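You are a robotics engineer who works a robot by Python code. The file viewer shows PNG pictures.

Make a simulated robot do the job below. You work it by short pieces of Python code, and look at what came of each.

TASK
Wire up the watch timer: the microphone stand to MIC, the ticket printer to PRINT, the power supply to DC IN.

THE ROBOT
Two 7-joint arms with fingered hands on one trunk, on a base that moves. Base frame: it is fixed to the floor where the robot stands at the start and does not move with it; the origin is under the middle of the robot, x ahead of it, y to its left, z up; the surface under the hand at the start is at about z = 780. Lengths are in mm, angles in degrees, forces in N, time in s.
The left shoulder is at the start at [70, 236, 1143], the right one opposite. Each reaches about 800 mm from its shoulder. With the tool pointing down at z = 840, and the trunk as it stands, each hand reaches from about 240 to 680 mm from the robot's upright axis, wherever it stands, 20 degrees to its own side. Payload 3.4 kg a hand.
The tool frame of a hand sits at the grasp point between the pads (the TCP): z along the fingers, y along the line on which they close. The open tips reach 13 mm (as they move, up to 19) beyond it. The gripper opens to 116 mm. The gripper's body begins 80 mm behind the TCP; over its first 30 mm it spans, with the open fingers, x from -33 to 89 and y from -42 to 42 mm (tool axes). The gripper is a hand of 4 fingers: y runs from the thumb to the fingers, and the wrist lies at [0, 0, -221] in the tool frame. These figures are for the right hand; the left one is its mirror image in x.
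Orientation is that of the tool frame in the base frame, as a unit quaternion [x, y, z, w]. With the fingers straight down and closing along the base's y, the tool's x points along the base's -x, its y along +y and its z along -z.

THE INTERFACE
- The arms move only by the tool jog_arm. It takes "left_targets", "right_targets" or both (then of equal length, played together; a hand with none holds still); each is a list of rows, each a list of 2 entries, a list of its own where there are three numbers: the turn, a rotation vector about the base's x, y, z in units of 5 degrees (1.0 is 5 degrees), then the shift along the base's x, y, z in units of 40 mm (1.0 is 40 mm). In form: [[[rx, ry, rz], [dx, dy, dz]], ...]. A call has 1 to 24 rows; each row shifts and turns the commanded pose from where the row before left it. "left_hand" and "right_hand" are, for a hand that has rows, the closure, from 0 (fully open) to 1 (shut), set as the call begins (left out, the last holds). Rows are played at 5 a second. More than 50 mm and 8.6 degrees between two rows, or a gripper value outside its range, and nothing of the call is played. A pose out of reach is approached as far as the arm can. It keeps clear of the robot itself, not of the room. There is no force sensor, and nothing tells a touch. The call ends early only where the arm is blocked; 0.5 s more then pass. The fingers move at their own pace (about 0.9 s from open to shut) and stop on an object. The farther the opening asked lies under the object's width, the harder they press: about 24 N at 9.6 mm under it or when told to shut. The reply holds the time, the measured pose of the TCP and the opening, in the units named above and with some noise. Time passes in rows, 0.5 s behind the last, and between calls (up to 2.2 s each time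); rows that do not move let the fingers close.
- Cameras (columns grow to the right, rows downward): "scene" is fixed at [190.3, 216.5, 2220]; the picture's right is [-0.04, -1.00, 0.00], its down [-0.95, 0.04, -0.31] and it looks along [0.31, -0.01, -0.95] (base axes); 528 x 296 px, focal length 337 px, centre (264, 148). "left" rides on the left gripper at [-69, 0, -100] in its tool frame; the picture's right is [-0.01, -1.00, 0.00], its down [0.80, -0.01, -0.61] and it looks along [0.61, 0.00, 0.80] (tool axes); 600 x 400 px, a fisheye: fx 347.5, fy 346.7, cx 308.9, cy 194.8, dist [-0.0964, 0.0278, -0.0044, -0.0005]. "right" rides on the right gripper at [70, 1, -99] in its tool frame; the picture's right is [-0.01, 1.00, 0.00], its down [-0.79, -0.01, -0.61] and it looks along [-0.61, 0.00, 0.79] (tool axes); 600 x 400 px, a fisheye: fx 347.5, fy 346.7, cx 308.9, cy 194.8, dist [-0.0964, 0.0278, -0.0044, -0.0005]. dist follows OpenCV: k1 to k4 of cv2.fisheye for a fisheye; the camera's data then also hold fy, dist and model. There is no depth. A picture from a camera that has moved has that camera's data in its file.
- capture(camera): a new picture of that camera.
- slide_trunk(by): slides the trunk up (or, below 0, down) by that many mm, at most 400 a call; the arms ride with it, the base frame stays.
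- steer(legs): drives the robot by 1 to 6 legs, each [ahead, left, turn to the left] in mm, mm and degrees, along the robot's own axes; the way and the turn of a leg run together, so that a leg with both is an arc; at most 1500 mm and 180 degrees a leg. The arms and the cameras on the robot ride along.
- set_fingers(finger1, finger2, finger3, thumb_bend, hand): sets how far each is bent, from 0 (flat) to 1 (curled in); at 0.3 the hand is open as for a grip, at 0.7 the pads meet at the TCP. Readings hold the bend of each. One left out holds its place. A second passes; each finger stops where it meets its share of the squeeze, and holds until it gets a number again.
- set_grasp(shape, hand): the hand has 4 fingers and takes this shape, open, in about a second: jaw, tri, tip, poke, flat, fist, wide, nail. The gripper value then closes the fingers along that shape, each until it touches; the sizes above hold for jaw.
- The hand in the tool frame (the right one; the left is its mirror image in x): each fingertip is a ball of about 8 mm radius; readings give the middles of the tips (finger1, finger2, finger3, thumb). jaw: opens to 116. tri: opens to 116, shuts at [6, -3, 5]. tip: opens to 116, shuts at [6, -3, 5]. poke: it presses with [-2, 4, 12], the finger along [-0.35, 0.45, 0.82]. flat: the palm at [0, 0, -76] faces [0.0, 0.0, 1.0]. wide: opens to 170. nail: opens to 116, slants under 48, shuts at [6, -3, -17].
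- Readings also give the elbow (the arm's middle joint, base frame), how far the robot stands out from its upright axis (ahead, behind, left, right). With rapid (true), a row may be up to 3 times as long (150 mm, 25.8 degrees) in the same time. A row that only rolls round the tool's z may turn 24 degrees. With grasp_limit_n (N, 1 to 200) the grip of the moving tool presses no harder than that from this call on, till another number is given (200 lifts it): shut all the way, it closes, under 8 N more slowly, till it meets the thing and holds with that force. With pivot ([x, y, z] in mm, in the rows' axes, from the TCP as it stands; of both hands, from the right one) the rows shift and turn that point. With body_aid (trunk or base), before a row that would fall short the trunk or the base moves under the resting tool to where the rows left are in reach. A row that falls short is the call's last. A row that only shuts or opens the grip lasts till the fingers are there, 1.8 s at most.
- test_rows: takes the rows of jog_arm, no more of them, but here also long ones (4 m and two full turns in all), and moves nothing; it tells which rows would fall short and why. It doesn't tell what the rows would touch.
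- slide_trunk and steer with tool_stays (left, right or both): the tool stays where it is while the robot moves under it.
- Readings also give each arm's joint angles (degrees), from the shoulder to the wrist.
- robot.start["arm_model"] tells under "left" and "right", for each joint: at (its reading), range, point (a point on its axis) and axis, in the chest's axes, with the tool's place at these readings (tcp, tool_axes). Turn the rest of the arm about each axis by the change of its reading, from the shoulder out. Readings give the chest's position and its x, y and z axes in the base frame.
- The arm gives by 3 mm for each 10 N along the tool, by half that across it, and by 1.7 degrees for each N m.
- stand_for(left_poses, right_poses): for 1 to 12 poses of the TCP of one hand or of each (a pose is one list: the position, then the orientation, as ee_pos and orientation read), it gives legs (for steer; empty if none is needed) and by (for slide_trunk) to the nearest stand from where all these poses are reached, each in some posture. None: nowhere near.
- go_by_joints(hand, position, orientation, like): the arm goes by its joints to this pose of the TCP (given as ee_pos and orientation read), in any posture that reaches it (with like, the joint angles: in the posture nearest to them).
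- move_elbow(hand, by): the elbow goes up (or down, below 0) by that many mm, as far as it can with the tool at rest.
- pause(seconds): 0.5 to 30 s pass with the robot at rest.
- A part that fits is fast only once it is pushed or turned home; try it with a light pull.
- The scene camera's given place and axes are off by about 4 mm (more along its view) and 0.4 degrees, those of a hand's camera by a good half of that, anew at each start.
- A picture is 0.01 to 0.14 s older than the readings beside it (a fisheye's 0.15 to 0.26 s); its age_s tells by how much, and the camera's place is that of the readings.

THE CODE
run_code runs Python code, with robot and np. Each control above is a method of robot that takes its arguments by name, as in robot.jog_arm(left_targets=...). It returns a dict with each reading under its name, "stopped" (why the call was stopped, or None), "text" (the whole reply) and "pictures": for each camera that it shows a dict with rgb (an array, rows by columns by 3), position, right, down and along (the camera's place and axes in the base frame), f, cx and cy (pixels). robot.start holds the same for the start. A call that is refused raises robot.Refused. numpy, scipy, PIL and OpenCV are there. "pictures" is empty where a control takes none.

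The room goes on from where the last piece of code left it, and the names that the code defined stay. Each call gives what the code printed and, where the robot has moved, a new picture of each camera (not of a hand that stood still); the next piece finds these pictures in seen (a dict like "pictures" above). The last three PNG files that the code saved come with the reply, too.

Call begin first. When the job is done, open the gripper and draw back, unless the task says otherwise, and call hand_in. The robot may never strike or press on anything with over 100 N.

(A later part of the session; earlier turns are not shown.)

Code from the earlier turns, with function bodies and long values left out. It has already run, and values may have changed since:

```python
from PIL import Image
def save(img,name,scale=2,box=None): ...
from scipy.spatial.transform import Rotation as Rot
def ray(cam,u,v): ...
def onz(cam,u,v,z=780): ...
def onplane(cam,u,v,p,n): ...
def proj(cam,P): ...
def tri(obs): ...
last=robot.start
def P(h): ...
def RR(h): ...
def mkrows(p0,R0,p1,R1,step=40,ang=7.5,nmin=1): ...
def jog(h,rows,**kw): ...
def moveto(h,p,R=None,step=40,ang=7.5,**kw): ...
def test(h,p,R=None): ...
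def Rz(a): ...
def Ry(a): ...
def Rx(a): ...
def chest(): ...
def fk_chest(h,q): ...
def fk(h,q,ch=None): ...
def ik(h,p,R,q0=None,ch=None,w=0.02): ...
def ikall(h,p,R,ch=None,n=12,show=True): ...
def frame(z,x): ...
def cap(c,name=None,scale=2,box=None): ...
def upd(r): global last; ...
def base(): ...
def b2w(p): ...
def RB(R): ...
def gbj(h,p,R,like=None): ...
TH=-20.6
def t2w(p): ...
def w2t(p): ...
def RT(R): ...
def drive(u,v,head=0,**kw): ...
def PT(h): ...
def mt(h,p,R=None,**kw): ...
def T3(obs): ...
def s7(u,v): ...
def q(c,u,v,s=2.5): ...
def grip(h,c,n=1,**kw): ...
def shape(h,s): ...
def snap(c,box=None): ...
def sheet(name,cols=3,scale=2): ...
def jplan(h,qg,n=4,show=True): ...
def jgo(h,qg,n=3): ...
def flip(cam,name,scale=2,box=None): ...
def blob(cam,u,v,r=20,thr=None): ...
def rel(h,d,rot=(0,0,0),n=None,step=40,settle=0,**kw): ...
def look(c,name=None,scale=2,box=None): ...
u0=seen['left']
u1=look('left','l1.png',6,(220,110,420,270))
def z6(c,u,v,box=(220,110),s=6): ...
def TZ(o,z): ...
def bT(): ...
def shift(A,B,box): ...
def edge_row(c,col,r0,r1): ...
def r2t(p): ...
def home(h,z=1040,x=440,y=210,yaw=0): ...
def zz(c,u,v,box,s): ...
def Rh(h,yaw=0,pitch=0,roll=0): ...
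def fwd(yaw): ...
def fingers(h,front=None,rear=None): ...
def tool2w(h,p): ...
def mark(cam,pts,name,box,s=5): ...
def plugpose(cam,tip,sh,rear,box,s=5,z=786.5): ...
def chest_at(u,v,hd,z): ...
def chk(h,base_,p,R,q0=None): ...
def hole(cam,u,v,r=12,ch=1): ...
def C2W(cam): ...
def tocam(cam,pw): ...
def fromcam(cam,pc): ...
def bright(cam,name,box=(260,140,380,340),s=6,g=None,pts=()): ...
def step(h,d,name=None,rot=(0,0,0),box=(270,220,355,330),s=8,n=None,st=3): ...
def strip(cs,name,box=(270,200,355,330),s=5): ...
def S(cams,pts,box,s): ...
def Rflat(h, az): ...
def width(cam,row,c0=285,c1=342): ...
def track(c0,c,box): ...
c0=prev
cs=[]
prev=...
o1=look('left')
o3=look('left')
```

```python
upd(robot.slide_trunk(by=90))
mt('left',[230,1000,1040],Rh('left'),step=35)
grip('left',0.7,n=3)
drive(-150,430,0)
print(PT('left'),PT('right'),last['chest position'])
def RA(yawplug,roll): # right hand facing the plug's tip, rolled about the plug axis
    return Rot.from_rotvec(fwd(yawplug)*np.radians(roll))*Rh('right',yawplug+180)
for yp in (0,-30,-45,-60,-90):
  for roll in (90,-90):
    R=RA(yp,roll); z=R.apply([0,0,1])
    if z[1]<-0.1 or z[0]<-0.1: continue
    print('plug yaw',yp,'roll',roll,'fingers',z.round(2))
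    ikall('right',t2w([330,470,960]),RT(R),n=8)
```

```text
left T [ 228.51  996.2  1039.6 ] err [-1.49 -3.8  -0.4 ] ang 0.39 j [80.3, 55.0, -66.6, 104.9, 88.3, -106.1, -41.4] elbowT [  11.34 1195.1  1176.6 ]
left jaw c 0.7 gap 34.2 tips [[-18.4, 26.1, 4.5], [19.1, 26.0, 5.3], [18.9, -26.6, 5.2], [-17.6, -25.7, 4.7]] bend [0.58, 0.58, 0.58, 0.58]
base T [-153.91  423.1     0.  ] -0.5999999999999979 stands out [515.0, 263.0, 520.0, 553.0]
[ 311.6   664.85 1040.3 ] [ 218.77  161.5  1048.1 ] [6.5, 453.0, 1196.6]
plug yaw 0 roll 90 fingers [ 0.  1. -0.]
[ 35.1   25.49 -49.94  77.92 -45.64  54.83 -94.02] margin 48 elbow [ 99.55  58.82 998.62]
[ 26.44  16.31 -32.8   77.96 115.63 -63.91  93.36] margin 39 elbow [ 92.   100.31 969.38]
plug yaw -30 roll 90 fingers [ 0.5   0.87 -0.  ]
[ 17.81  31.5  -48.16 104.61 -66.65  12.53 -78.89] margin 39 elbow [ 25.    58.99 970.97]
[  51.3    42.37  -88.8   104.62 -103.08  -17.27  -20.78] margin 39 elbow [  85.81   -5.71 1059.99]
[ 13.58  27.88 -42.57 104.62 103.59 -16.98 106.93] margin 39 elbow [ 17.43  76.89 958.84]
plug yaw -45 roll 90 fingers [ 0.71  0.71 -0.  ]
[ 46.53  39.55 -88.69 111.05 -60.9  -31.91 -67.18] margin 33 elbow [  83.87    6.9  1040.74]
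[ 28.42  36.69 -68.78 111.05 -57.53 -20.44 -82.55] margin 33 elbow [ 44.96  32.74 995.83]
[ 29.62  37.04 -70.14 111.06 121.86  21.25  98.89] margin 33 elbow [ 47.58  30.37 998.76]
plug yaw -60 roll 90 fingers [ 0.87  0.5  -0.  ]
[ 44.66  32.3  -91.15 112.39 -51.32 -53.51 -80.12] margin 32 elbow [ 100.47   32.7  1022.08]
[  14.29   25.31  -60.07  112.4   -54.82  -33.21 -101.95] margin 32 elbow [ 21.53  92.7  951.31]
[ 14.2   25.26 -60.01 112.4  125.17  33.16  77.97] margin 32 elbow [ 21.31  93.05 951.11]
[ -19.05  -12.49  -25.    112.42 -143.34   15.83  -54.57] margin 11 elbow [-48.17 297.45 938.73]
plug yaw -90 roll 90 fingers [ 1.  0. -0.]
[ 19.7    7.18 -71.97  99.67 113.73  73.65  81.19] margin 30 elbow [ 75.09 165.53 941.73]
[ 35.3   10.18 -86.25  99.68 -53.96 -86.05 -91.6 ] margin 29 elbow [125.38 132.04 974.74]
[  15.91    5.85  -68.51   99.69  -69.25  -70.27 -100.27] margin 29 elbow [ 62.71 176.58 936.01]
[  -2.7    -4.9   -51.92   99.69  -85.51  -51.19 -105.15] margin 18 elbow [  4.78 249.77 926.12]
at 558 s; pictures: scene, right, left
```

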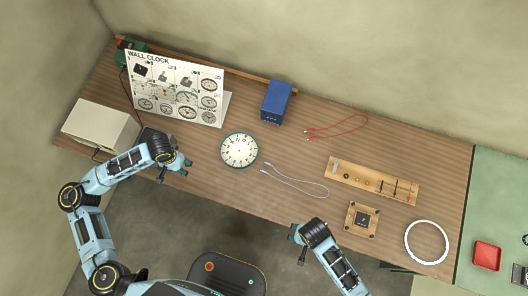

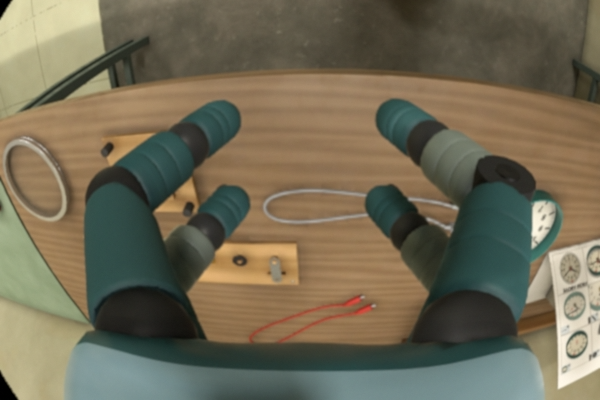

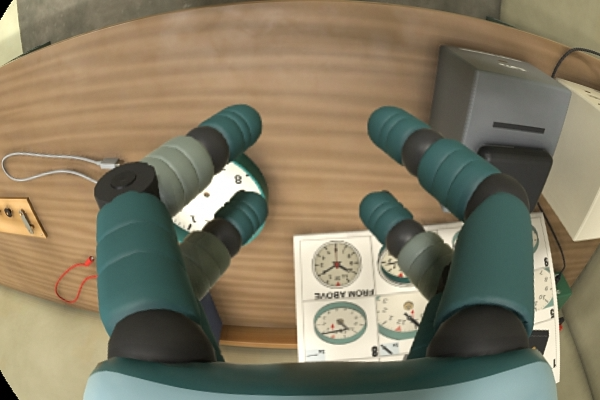

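```python
drive(-30,440,0)
upd(robot.slide_trunk(by=-30))
mt('left',[380,750,1050],Rh('left'),step=35)
grip('right',0.8,n=3)
mt('right',[440,380,920],Rh('right',-94),step=35)
mt('right',[458,415,860],Rh('right',-94),step=20)
w1=look('right','r1.png',2)
print('dial',[TZ((u0,u,v),810) for u,v in [(377,105),(385,70),(410,45),(390,150),(450,186),(519,110)]])
```

```text
base T [-31.36 436.15   0.  ] -0.09999999999999787 stands out [517.0, 263.0, 518.0, 555.0]
left T [ 380.31  749.21 1048.6 ] err [ 0.31 -0.79 -1.4 ] ang 0.26 j [81.0, 70.9, -60.6, 114.3, 96.1, -109.8, -46.3] elbowT [ 152.31  928.35 1165.  ]
right jaw c 0.8 gap 23.9 tips [[18.6, 19.3, 4.5], [-18.7, 18.7, 4.7], [-19.6, -20.0, 4.7], [19.0, -19.5, 5.2]] bend [0.62, 0.62, 0.62, 0.61]
right T [440.54 378.93 920.  ] err [ 0.54 -1.07  0.  ] ang 0.19 j [78.0, 25.2, -79.7, 93.6, 79.3, -95.7, 70.5] elbowT [ 294.    113.39 1118.5 ]
right T [458.41 416.09 860.  ] err [0.41 1.09 0.  ] ang 0.25 j [74.3, 16.2, -84.3, 81.0, 74.9, -88.9, 68.0] elbowT [ 296.02  152.93 1098.1 ]
dial [array([502.97, 434.06, 810.  ]), array([465.91, 439.29, 810.  ]), array([438.45, 461.84, 810.  ]), array([553.87, 452.55, 810.  ]), array([600.41, 533.94, 810.  ]), array([493.83, 604.06, 810.  ])]
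at 569 s; pictures: scene, right, left, r1.png
```

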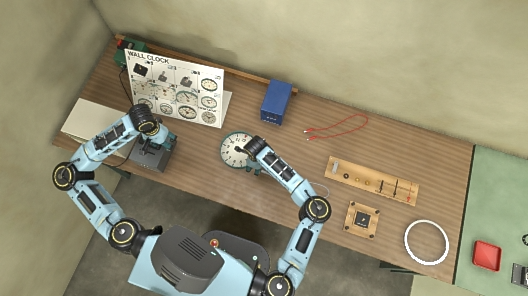

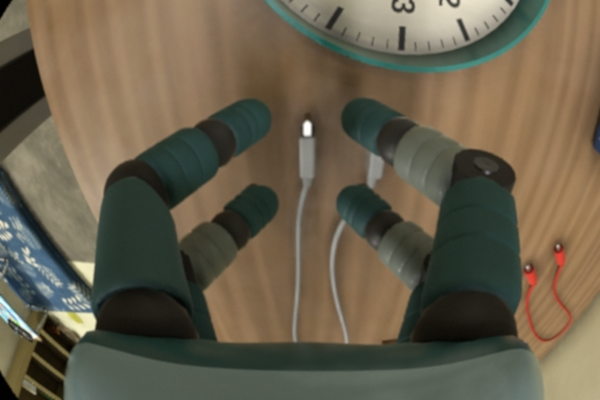

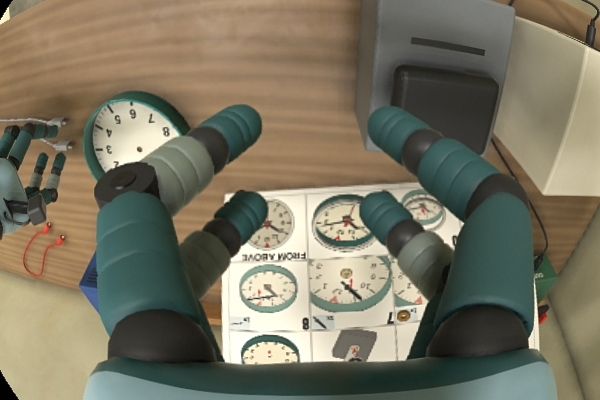

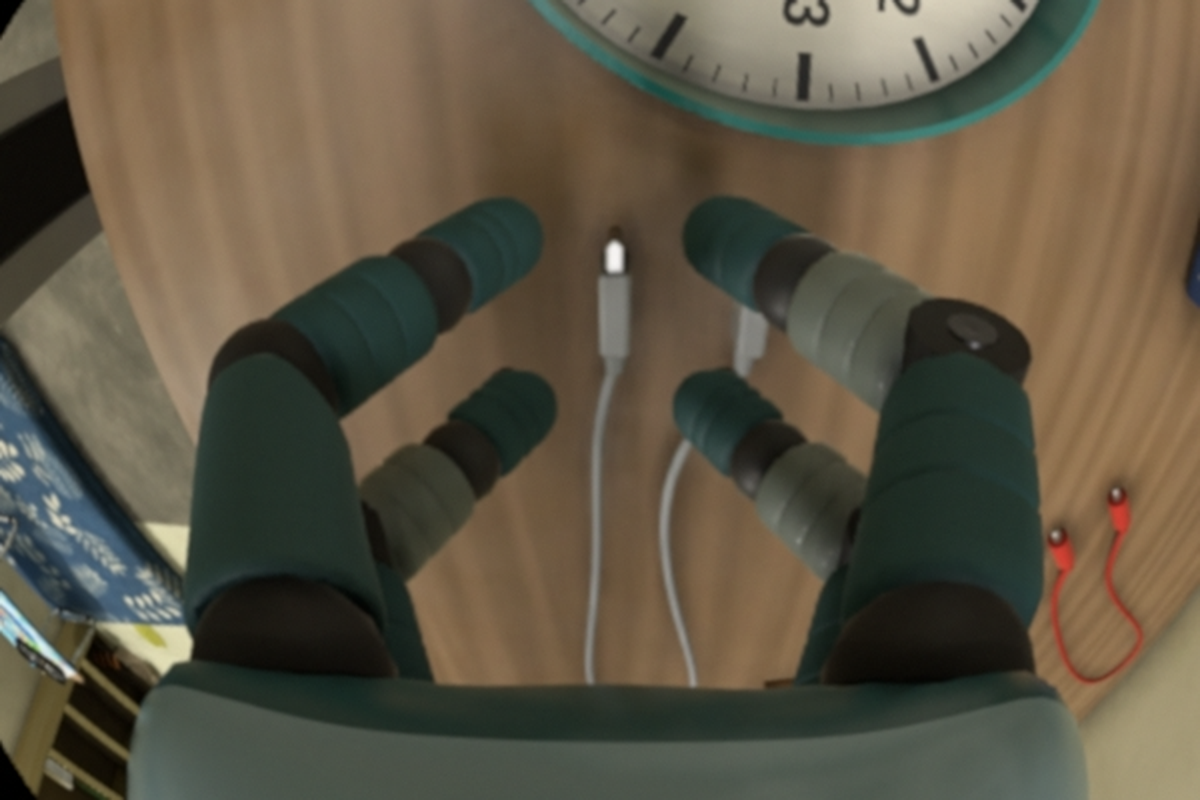

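```python
def fixR(c):
    c=dict(c); c['position']=np.array(c['position'])+2.0*np.array(c['right'])+3.3*np.array(c['down']); return c
print('plug1 by right, raw',TZ((w1,307,138),797),TZ((w1,307,177),797),'fixed',TZ((fixR(w1),307,138),797),TZ((fixR(w1),307,177),797))
print('plug1 by left',[TZ(z6(u1,*p),797) for p in [(592,160),(903,190),(587,248),(893,275)]])
print('plug2 by left',[TZ(z6(u1,*p),797) for p in [(547,540),(823,555),(543,608),(818,627)]])
fingers('right',front=0.62,rear=0.28)
mt('right',[498,410,835],Rh('right',-94),step=15)
w2=look('right'); bright(w2,'r1.png',box=(220,60,400,260),s=5);
```

```text
plug1 by right, raw [457.11 399.86 797.  ] [455.05 374.68 797.  ] fixed [458.8  396.02 797.  ] [456.71 370.53 797.  ]
plug1 by left [array([451.11, 371.71, 797.  ]), array([453.24, 398.16, 797.  ]), array([459.65, 371.49, 797.  ]), array([461.71, 398.14, 797.  ])]
plug2 by left [array([491.34, 368.54, 797.  ]), array([492.83, 394.79, 797.  ]), array([499.68, 368.28, 797.  ]), array([501.85, 395.19, 797.  ])]
right tips [[19.6, 55.5, 6.2], [-18.7, 18.7, 4.7], [-19.6, -20.0, 4.7], [19.6, -67.7, 4.0]] bend [0.37, 0.62, 0.62, 0.27] gap 109.4
right T [496.16 411.16 834.9 ] err [-1.84  1.16 -0.1 ] ang 0.49 j [73.0, 12.0, -84.3, 67.6, 74.0, -85.2, 59.1] elbowT [ 298.33  178.9  1092.8 ]
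at 573 s; pictures: scene, right, r1.png
```

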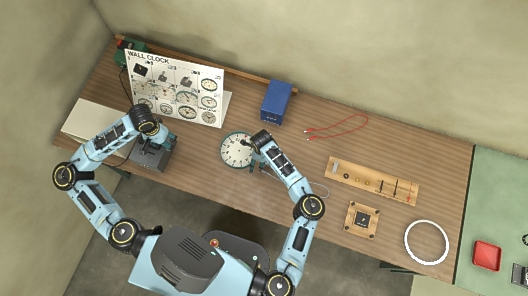

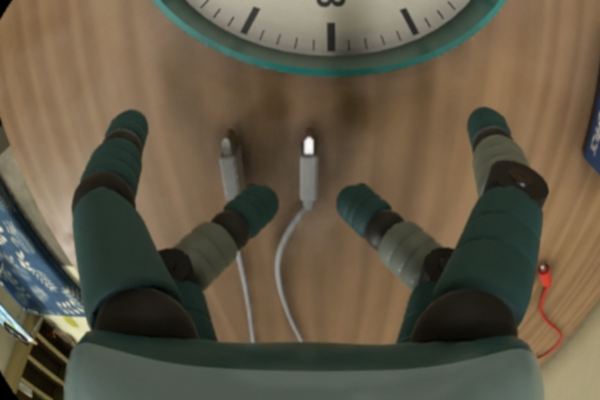

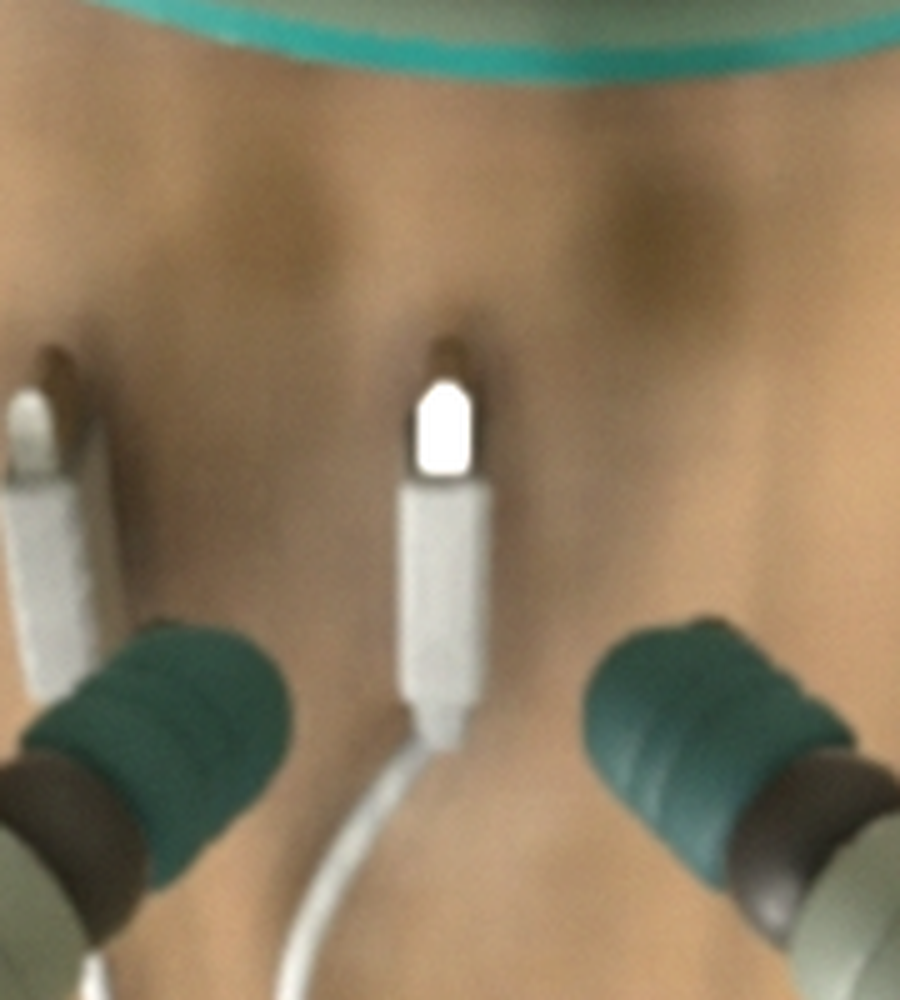

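```python
sh=TZ(zz(fixR(w2),445,483,(220,60),5),797); re=TZ(zz(fixR(w2),442,700,(220,60),5),797)
yp=np.degrees(np.arctan2(*(sh-re)[1::-1])); print(sh,re,yp,np.linalg.norm(sh-re),last['right_fingertips'],PT('right'))
tcp=sh-4.5*fwd(yp)+19*fwd(yp); print(tcp)
mt('right',[tcp[0],tcp[1],808],Rh('right',yp-180),step=8)
rel('right',(0,0,-11.5),step=4,settle=2)
w3=look('right'); print(PT('right'),last['right_fingertips'])
bright(w3,'r1.png',box=(220,110,400,290),s=5);
```

```text
[499.17 393.52 797.  ] [496.88 367.55 797.  ] 84.95327546540727 26.071721146745656 [[19.2, 68.2, 4.7], [-18.7, 18.7, 4.7], [-19.6, -20.0, 4.7], [19.6, -67.7, 4.0]] [496.7  411.15 835.1 ]
[500.45 407.96 797.  ]
right T [502.04 406.32 807.8 ] err [ 1.59 -1.64 -0.2 ] ang 0.27 j [70.8, 10.3, -85.2, 63.2, 72.3, -82.7, 58.0] elbowT [ 295.13  184.   1076.7 ]
[500.8  405.64 796.4 ] [[19.2, 68.2, 4.7], [-18.7, 18.7, 4.7], [-19.6, -20.0, 4.7], [19.6, -67.7, 4.0]]
at 576 s; pictures: scene, right, r1.png
```

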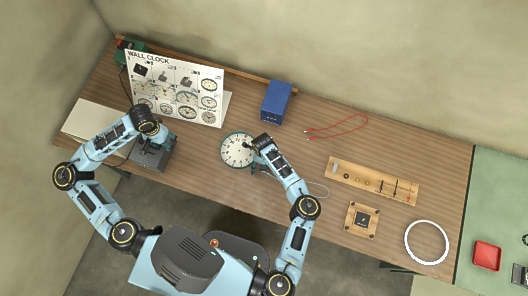

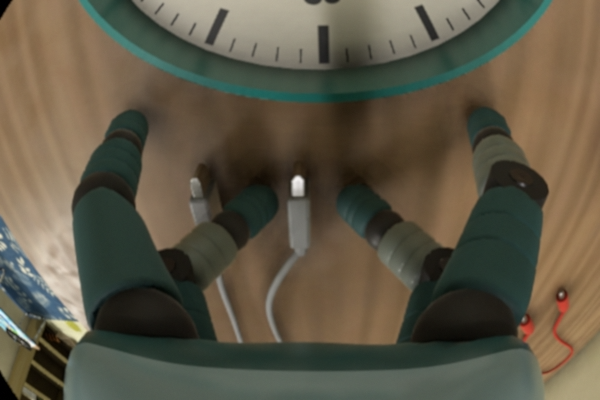

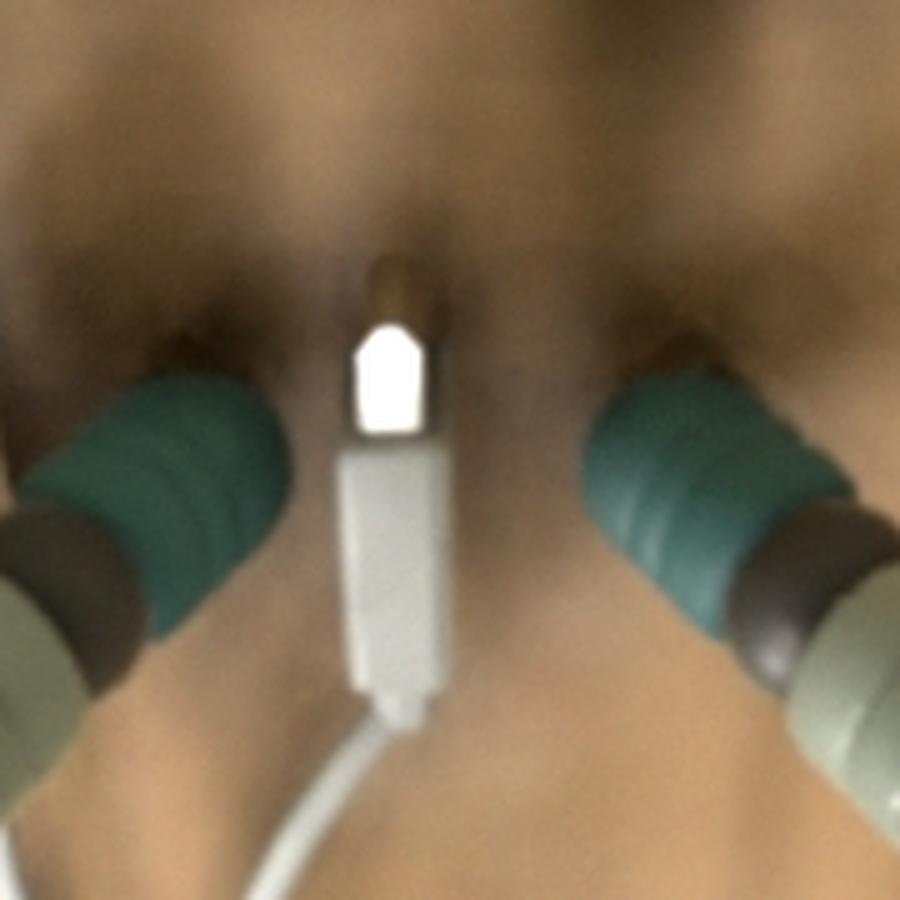

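```python
import inspect
print(PT('right'), PT('left'), bT())
```

```text
[500.8  405.64 796.4 ] [ 379.84  750.75 1048.8 ] [-31.27 436.19  -0.2 ]
at 576 s; pictures: none, as the robot has not moved
```

```python
print(last['right_fingertips'], last['right_bend'], last['right_shape'])
print(RT.inv if False else '', (Rz(-TH)*RR('right')).as_matrix().round(3))
c=cap('right','r0.png',2); bright(c,'r1.png',(240,130,380,330),5)
s=cap('scene','s.png',3)
```

```text
[[19.2, 68.2, 4.7], [-18.7, 18.7, 4.7], [-19.6, -20.0, 4.7], [19.6, -67.7, 4.0]] [0.28, 0.62, 0.62, 0.26] fingers
 [[ 0.09  1.   -0.  ]
 [ 1.   -0.09 -0.  ]
 [-0.   -0.   -1.  ]]
at 576 s; pictures: r0.png, r1.png, s.png
```

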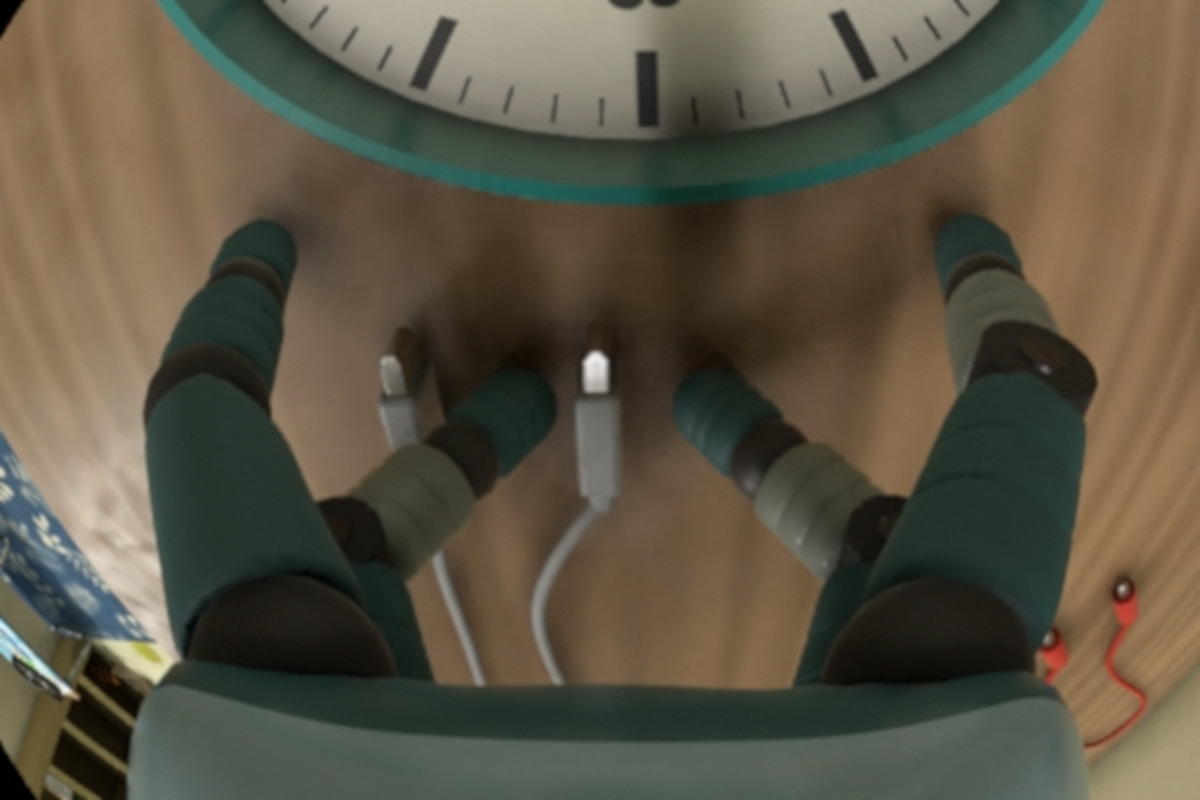

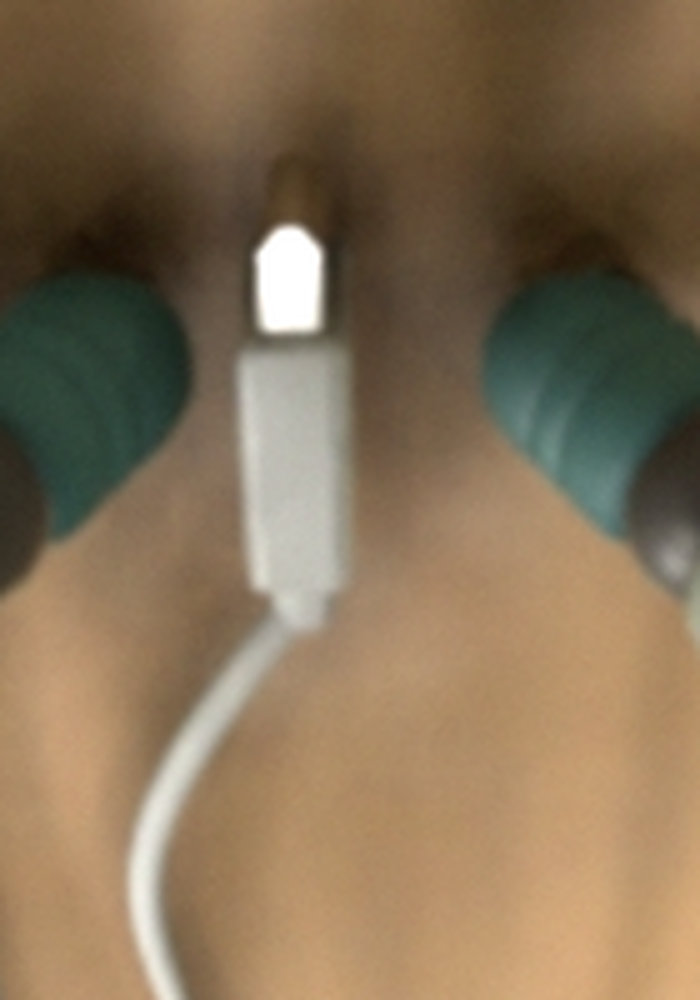

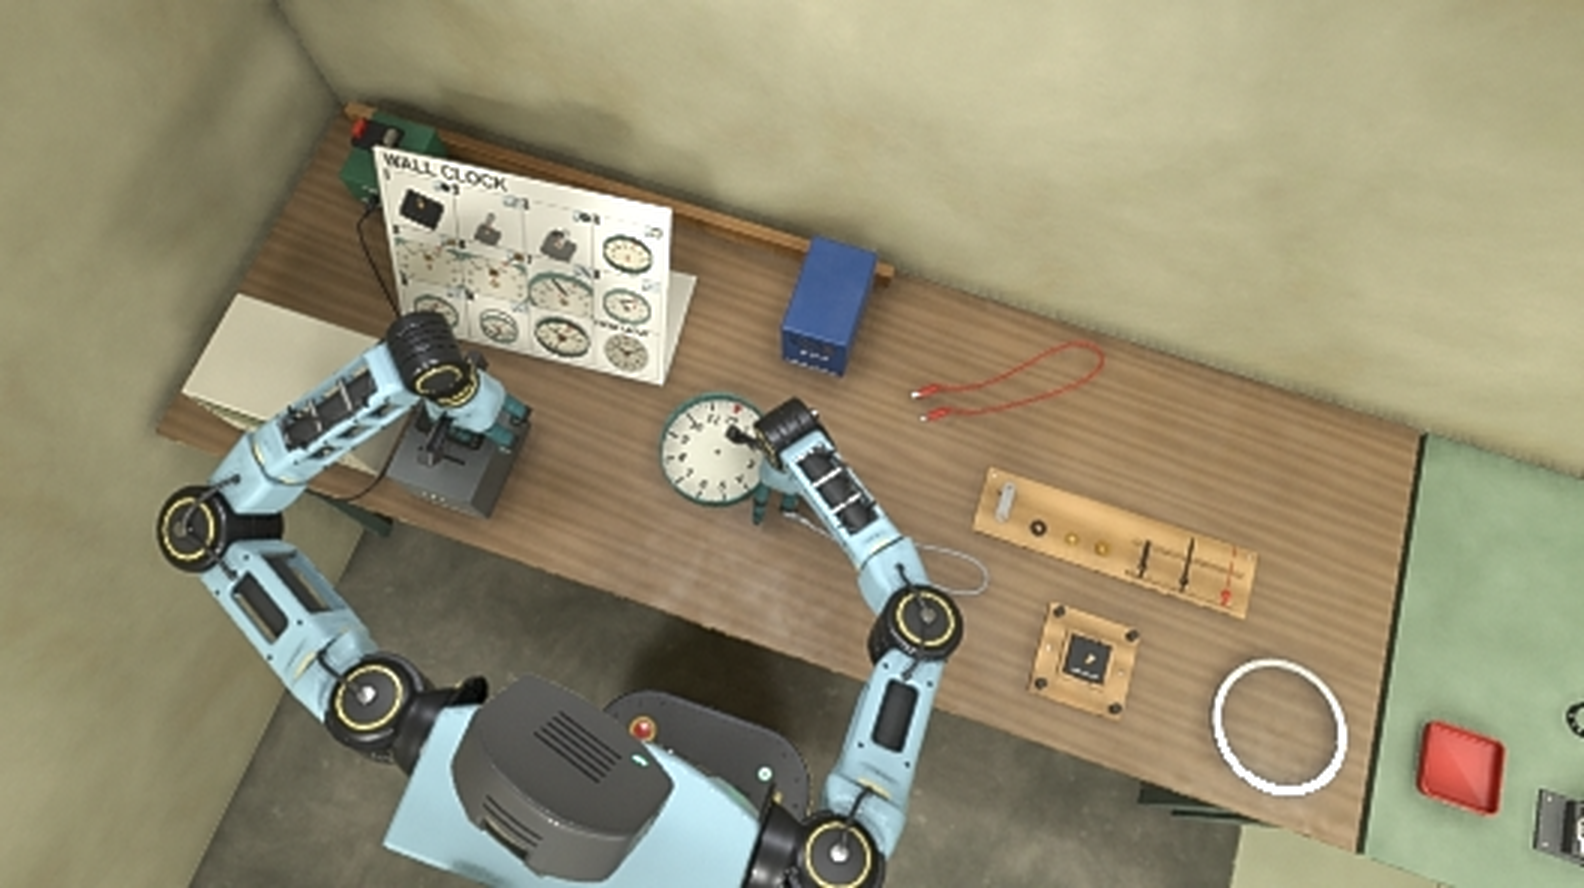

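```python
rel('right',[-3.0,1.8,-1.0],step=3,settle=1)
c0=look('right'); print(PT('right'))
fingers('right',front=0.675)
c1=look('right')
strip([c0,c1],'r1.png',(260,160,360,280),6)
```

```text
[496.74 408.49 796.6 ]
right tips [[19.2, 68.2, 4.7], [-18.4, 12.0, 5.2], [-19.2, -12.7, 5.1], [19.6, -67.7, 4.0]] bend [0.28, 0.67, 0.67, 0.26] gap 121.3
at 579 s; pictures: scene, right, r1.png
```

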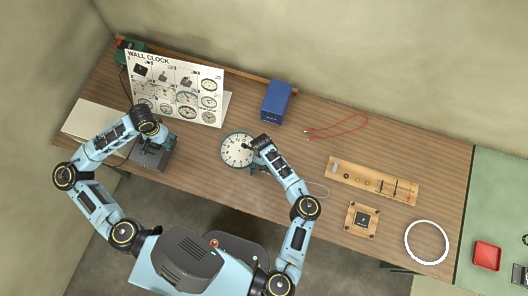

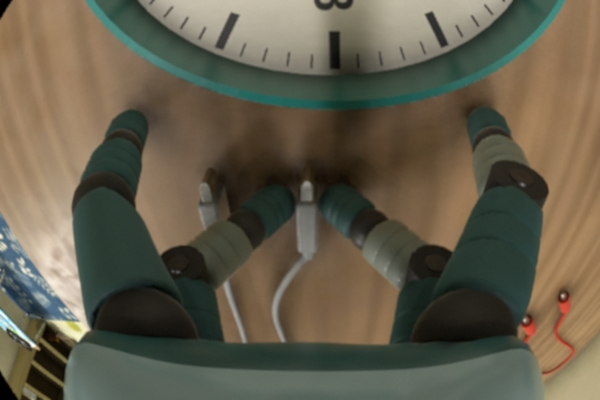

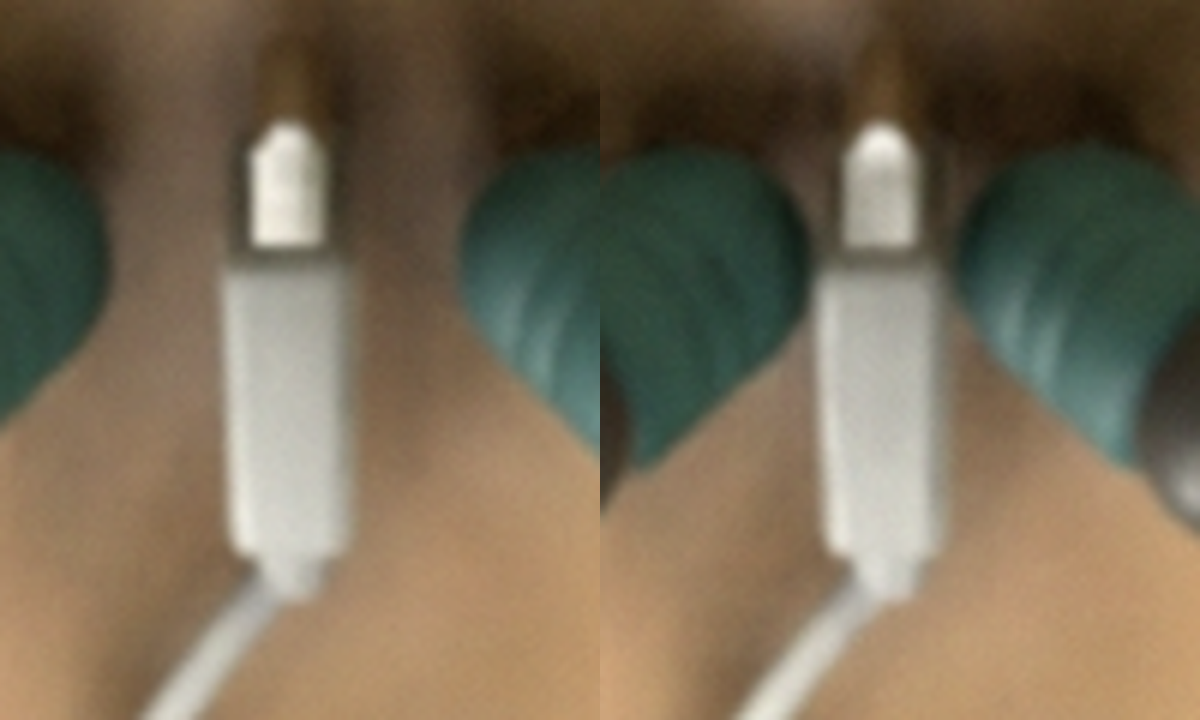

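```python
fingers('right',front=0.73)
c0=look('right')
rel('right',[0,-3,30],step=10,settle=1)
c1=look('right'); print(PT('right'),last['right_fingertips'])
strip([c0,c1],'r1.png',(260,160,360,280),6)
```

```text
right tips [[19.2, 68.2, 4.7], [-19.1, 10.4, 3.5], [-19.3, -11.0, 3.6], [19.6, -67.7, 4.0]] bend [0.28, 0.69, 0.69, 0.26] gap 121.3
[496.9  404.92 825.7 ] [[19.2, 68.2, 4.7], [-19.1, 10.4, 3.5], [-19.3, -11.0, 3.6], [19.6, -67.7, 4.0]]
at 582 s; pictures: scene, right, r1.png
```

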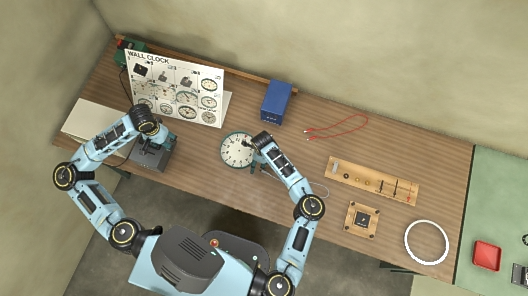

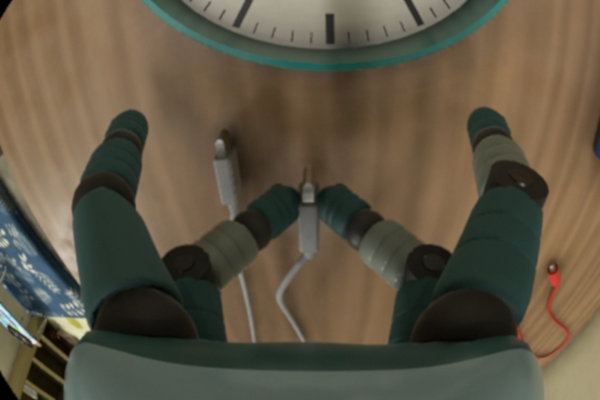

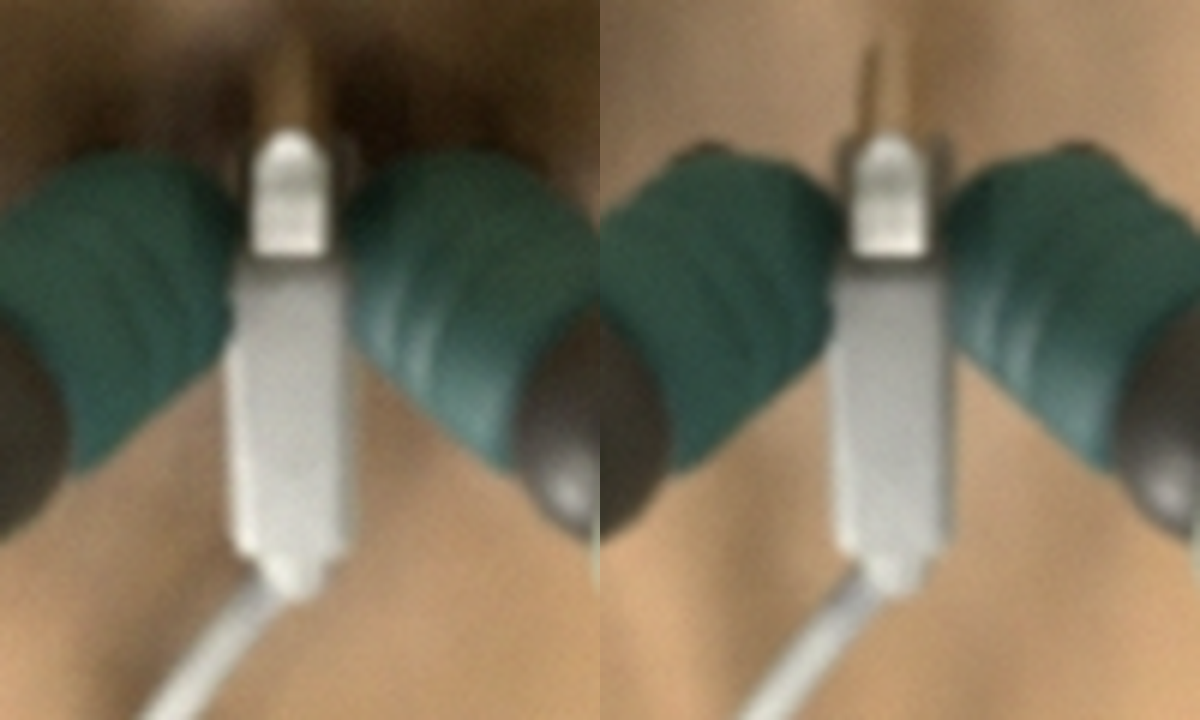

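```python
mt('right',[470,400,900],Rh('right',-110),step=25)
print(last['right_joint angles'], last['chest'] if 'chest' in last else [k for k in last.keys()])
```

```text
right T [470.49 399.59 900.8 ] err [ 0.49 -0.41  0.8 ] ang 0.26 j [78.0, 18.6, -81.3, 81.9, 77.9, -92.8, 82.1] elbowT [ 300.83  142.99 1113.3 ]
[78.0, 18.6, -81.3, 81.9, 77.9, -92.8, 82.1] ['stopped', 'text', 'taken', 'pictures', 'time_s', 'left_ee_pos', 'left_orientation', 'left_finger_gap', 'left_shape', 'left_bend', 'left_fingertips', 'left_joint angles', 'left_elbow', 'right_ee_pos', 'right_orientation', 'right_finger_gap', 'right_shape', 'right_bend', 'right_fingertips', 'right_joint angles', 'right_elbow', 'trunk travel left (down, up)', 'robot x, y, heading', 'stands out', 'chest position', 'chest axes', 'right hand out of reach, approached as far as the arm can', "right joints allow a turn about the tool's z of", "left joints allow a turn about the tool's z of", 'left hand out of reach, approached as far as the arm can', 'cut short']
at 583 s; pictures: scene, right
```

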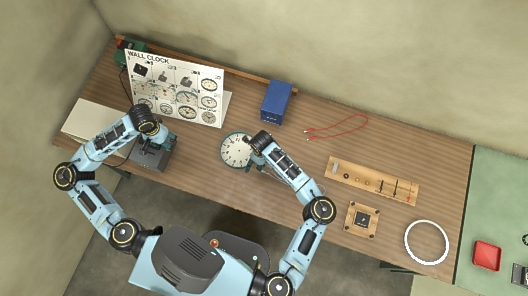

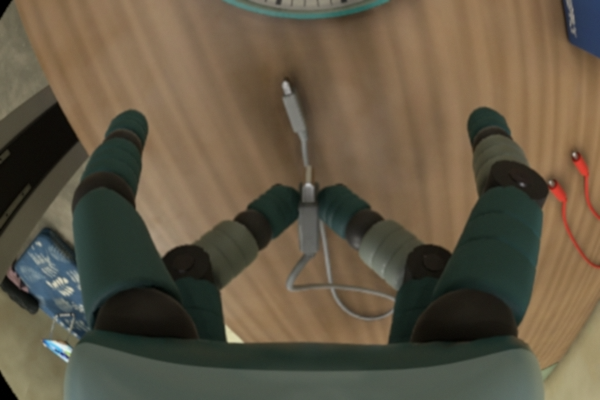

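```python
drive(-154,436,0)
print(PT('right'),PT('left'),last['chest position'])
r=test('right',t2w([330,470,960]),RT(RA(0,90)))
print((Rz(-TH)*RT(RA(0,90))).as_matrix().round(2))
```

```text
base T [-152.4   442.68    0.  ] -0.09999999999999787 stands out [587.0, 263.0, 558.0, 361.0]
[349.44 400.77 900.5 ] [ 257.77  751.23 1048.6 ] [13.7, 466.9, 1164.4]
every row is in reach
right fingertips at the last pose, as now bent (base frame): [[493.0, 322.0, 891.0], [457.0, 335.0, 949.0], [457.0, 335.0, 969.0], [493.0, 322.0, 1027.0]]
[[ 1. -0. -0.]
 [ 0. -0.  1.]
 [-0. -1. -0.]]
at 586 s; pictures: scene, right, left
```

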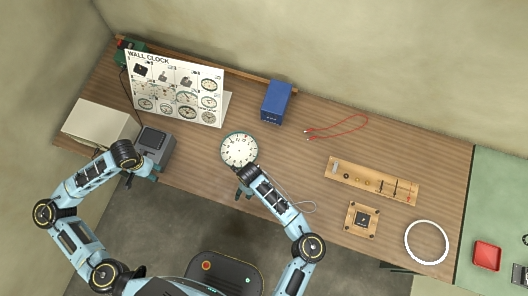

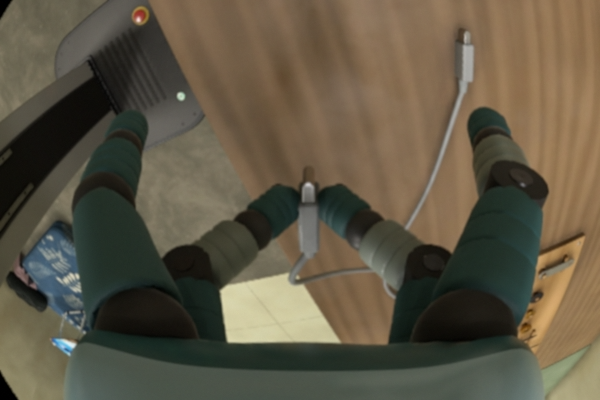

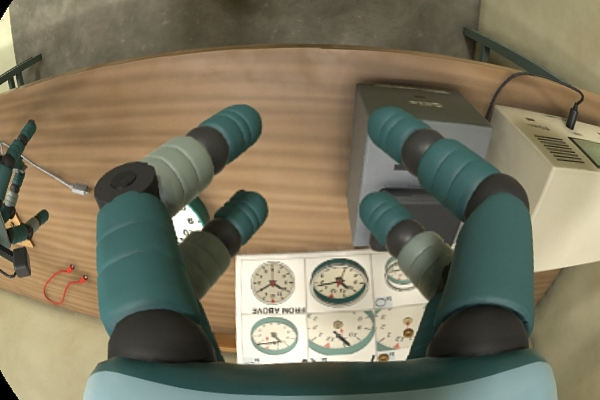

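```python
mt('right',[330,470,960],RA(0,90),step=25,ang=7)
c=look('right','r0.png',2)
print(last['right_fingertips'])
print((Rz(-TH)*RT(Rh('left',0,-15))).as_matrix().round(2))
print((Rz(-TH)*RT(Rh('left',0,15))).as_matrix().round(2))
```

```text
right T [328.65 469.99 960.  ] err [-1.35 -0.01  0.  ] ang 0.53 j [32.3, 28.7, -43.5, 86.3, 129.2, -55.0, 94.4] elbowT [ 65.64  89.41 962.7 ]
[[19.2, 68.2, 4.7], [-19.1, 10.4, 3.5], [-19.3, -11.0, 3.6], [19.6, -67.7, 4.0]]
[[ 0.97  0.    0.26]
 [ 0.   -1.    0.  ]
 [ 0.26  0.   -0.97]]
[[ 0.97  0.   -0.26]
 [ 0.   -1.   -0.  ]
 [-0.26  0.   -0.97]]
at 591 s; pictures: scene, right, r0.png
```

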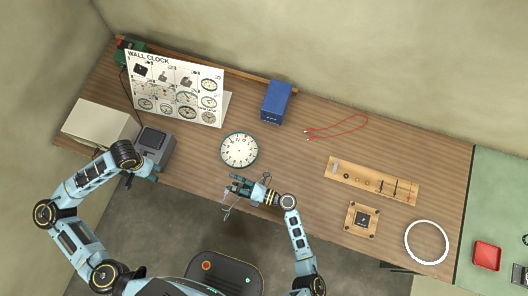

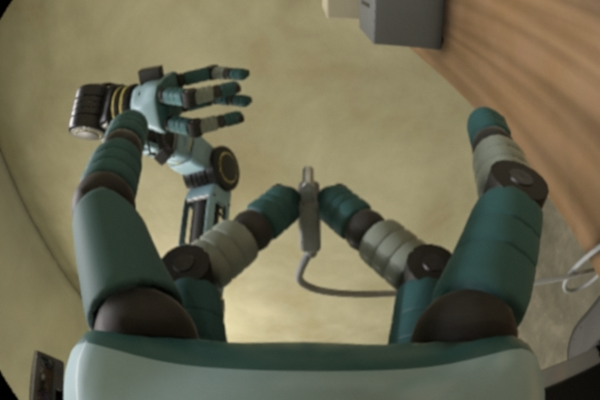

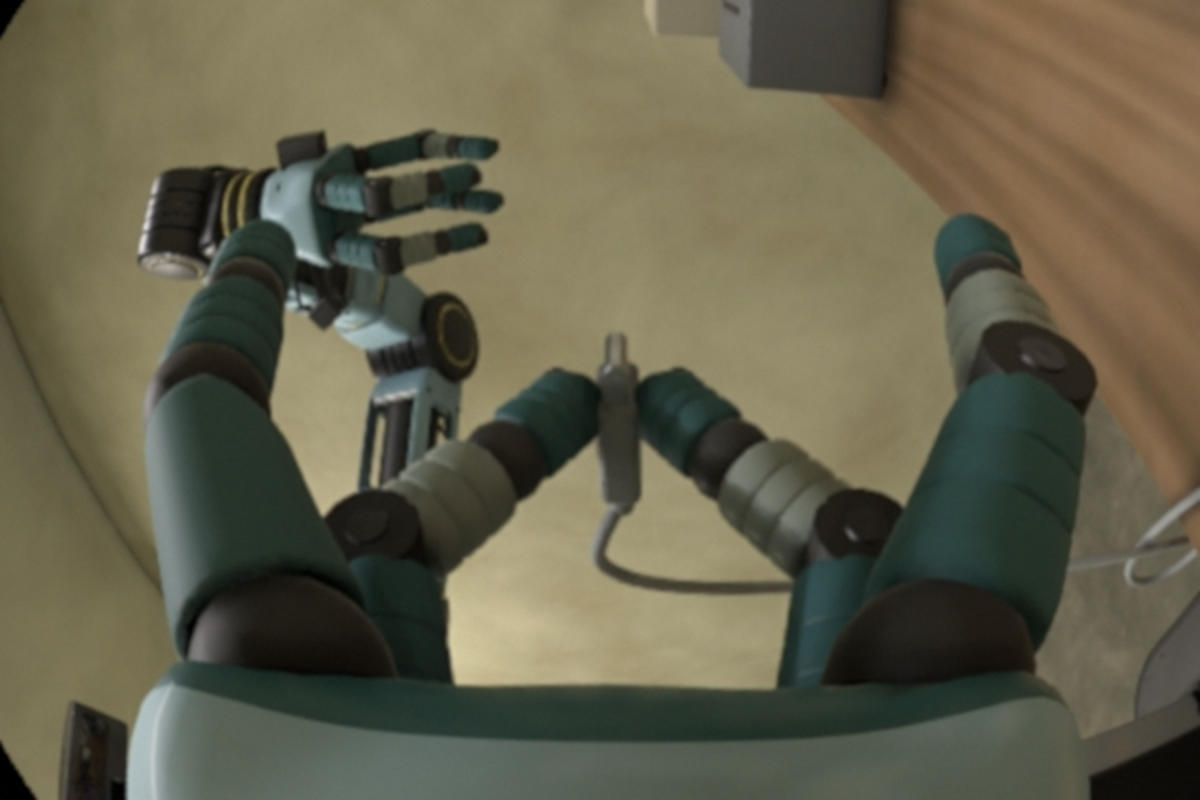

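```python
fingers('left',front=0.59,rear=0.3)
RL=Rh('left',0,-15)
test('left',t2w([255,485,1010]),RT(RL))
mt('left',[240,560,1030],RL)
mt('left',[250,482,1000],RL,step=25)
cl=look('left','l0.png',2)
pp=tool2w('right',[-37,0,7]); print(w2t(pp))
bright(cl,'l1.png',(230,150,400,370),5,pts=[pp,tool2w('right',[-14.5,0,7]),tool2w('right',[-4.5,0,7])])
```

```text
left tips [[-19.2, 57.4, 5.7], [19.0, 23.7, 4.7], [19.4, -23.3, 5.5], [-17.7, -65.5, 5.3]] bend [0.36, 0.59, 0.59, 0.25] gap 108.0
every row is in reach
left fingertips at the last pose, as now bent (base frame): [[373.0, 316.0, 999.0], [419.0, 334.0, 1010.0], [436.0, 379.0, 1010.0], [417.0, 431.0, 1000.0]]
left T [ 241.27  559.78 1028.8 ] err [ 1.27 -0.22 -1.2 ] ang 0.41 j [87.3, 44.5, -70.5, 129.4, 84.2, -103.1, -8.1] elbowT [ 130.27  848.27 1165.1 ]
left T [ 248.66  480.73 1001.  ] err [-1.34 -1.27  1.  ] ang 0.41 j [86.2, 27.5, -76.5, 119.5, 77.6, -102.2, -0.9] elbowT [ 172.96  779.6  1153.8 ]
[291.44 477.32 960.47]
at 596 s; pictures: scene, left, l0.png, l1.png
```

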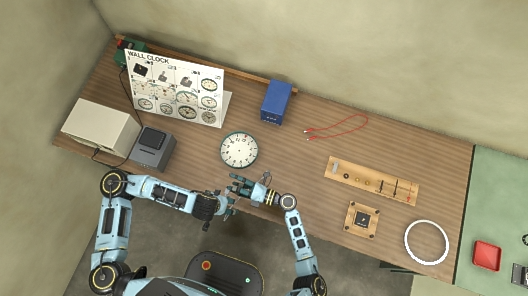

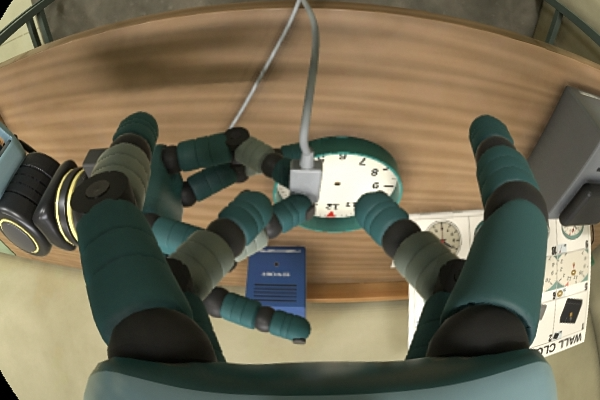

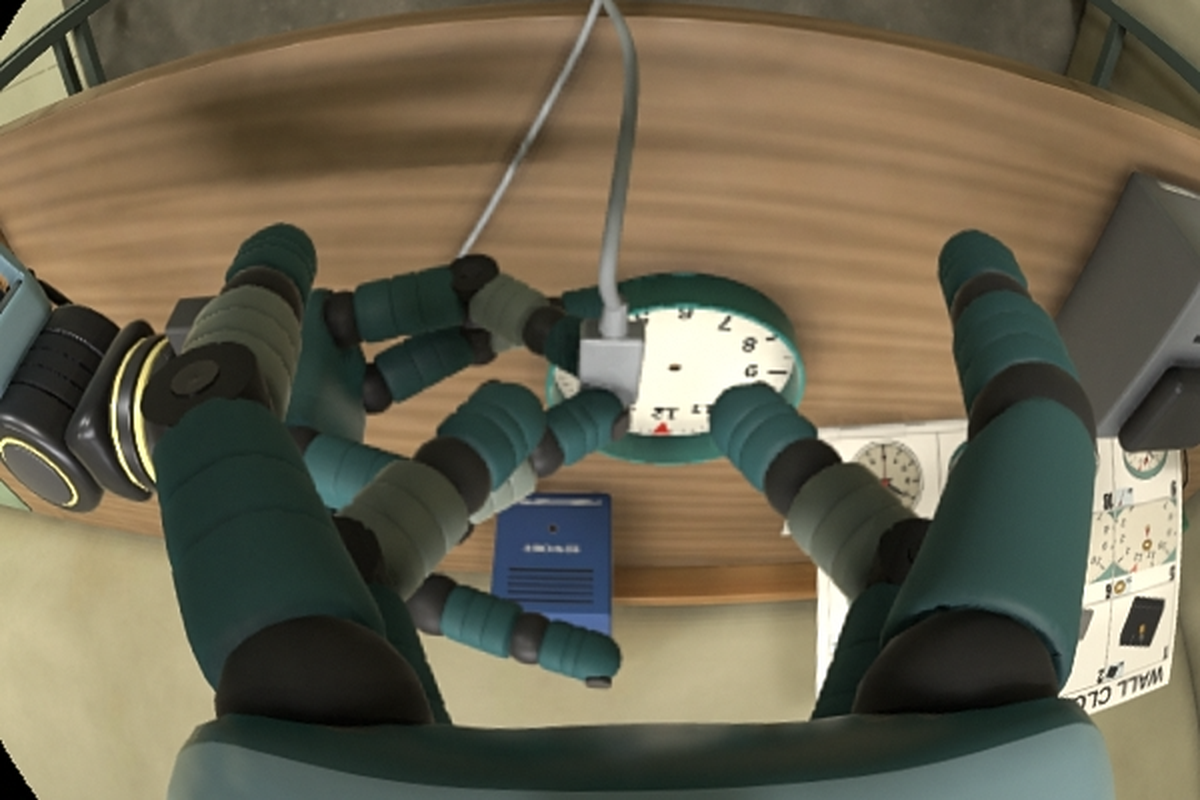

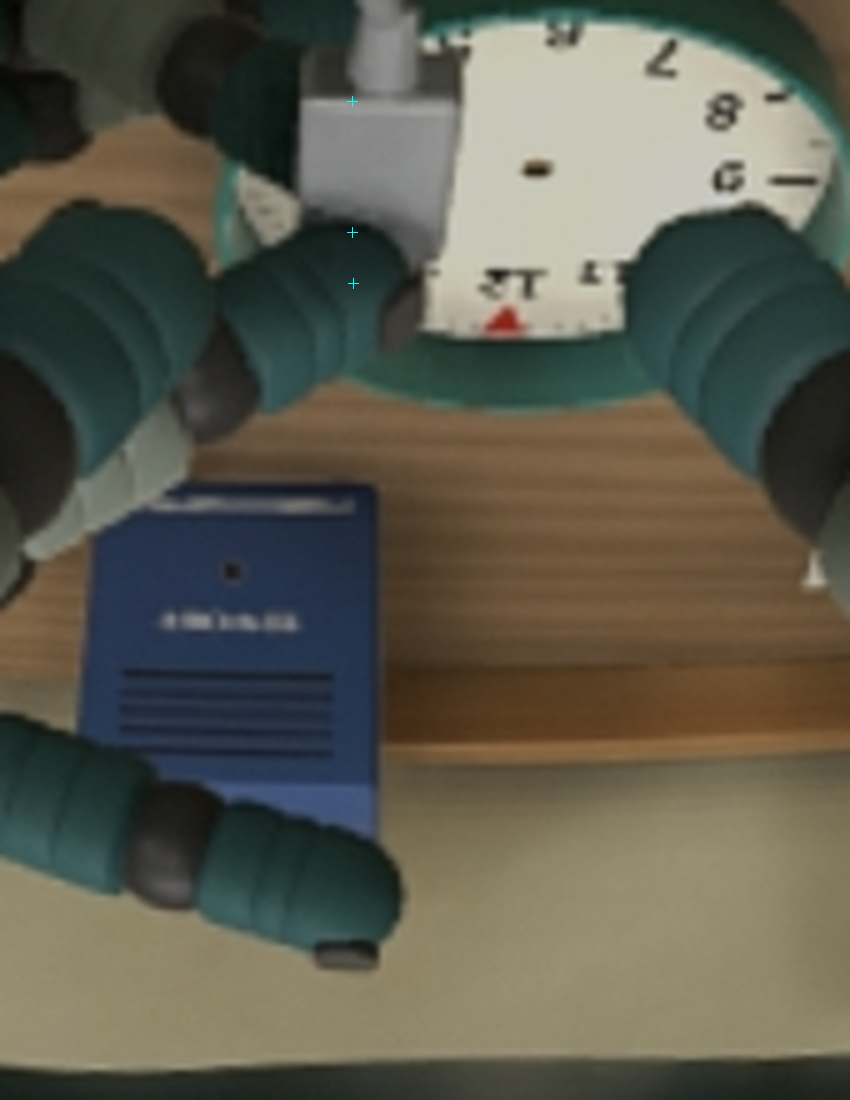

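```python
box=(230,150,400,370)
X=np.array([TZ(zz(cl,*p,box,5),964.5) for p in [(303,98),(460,102),(440,260)]]); print(X)
print('left pinch proj',proj(cl,tool2w('left',[19,0,5])))
def lpin(pT,R,**kw):
    return mt('left',np.array(pT)-R.apply([19,0,4.5]),R,**kw)
lpin([284,480,972],RL,step=12)
cl=look('left'); cr=cap('right')
Image.fromarray(np.hstack([bright(cl,None,(240,130,390,290),5),bright(cr,None,(220,140,370,300),5)])).save('l1.png')
```

```text
[[286.55 472.47 964.5 ]
 [286.95 488.19 964.5 ]
 [313.51 487.05 964.5 ]]
left pinch proj [306.93 207.61]
left T [265.85 480.46 970.9 ] err [ 1.37  0.46 -0.53] ang 0.35 j [83.4, 27.8, -79.4, 117.1, 73.0, -98.8, -3.5] elbowT [ 170.15  781.11 1137.3 ]
at 597 s; pictures: scene, left, l1.png
```

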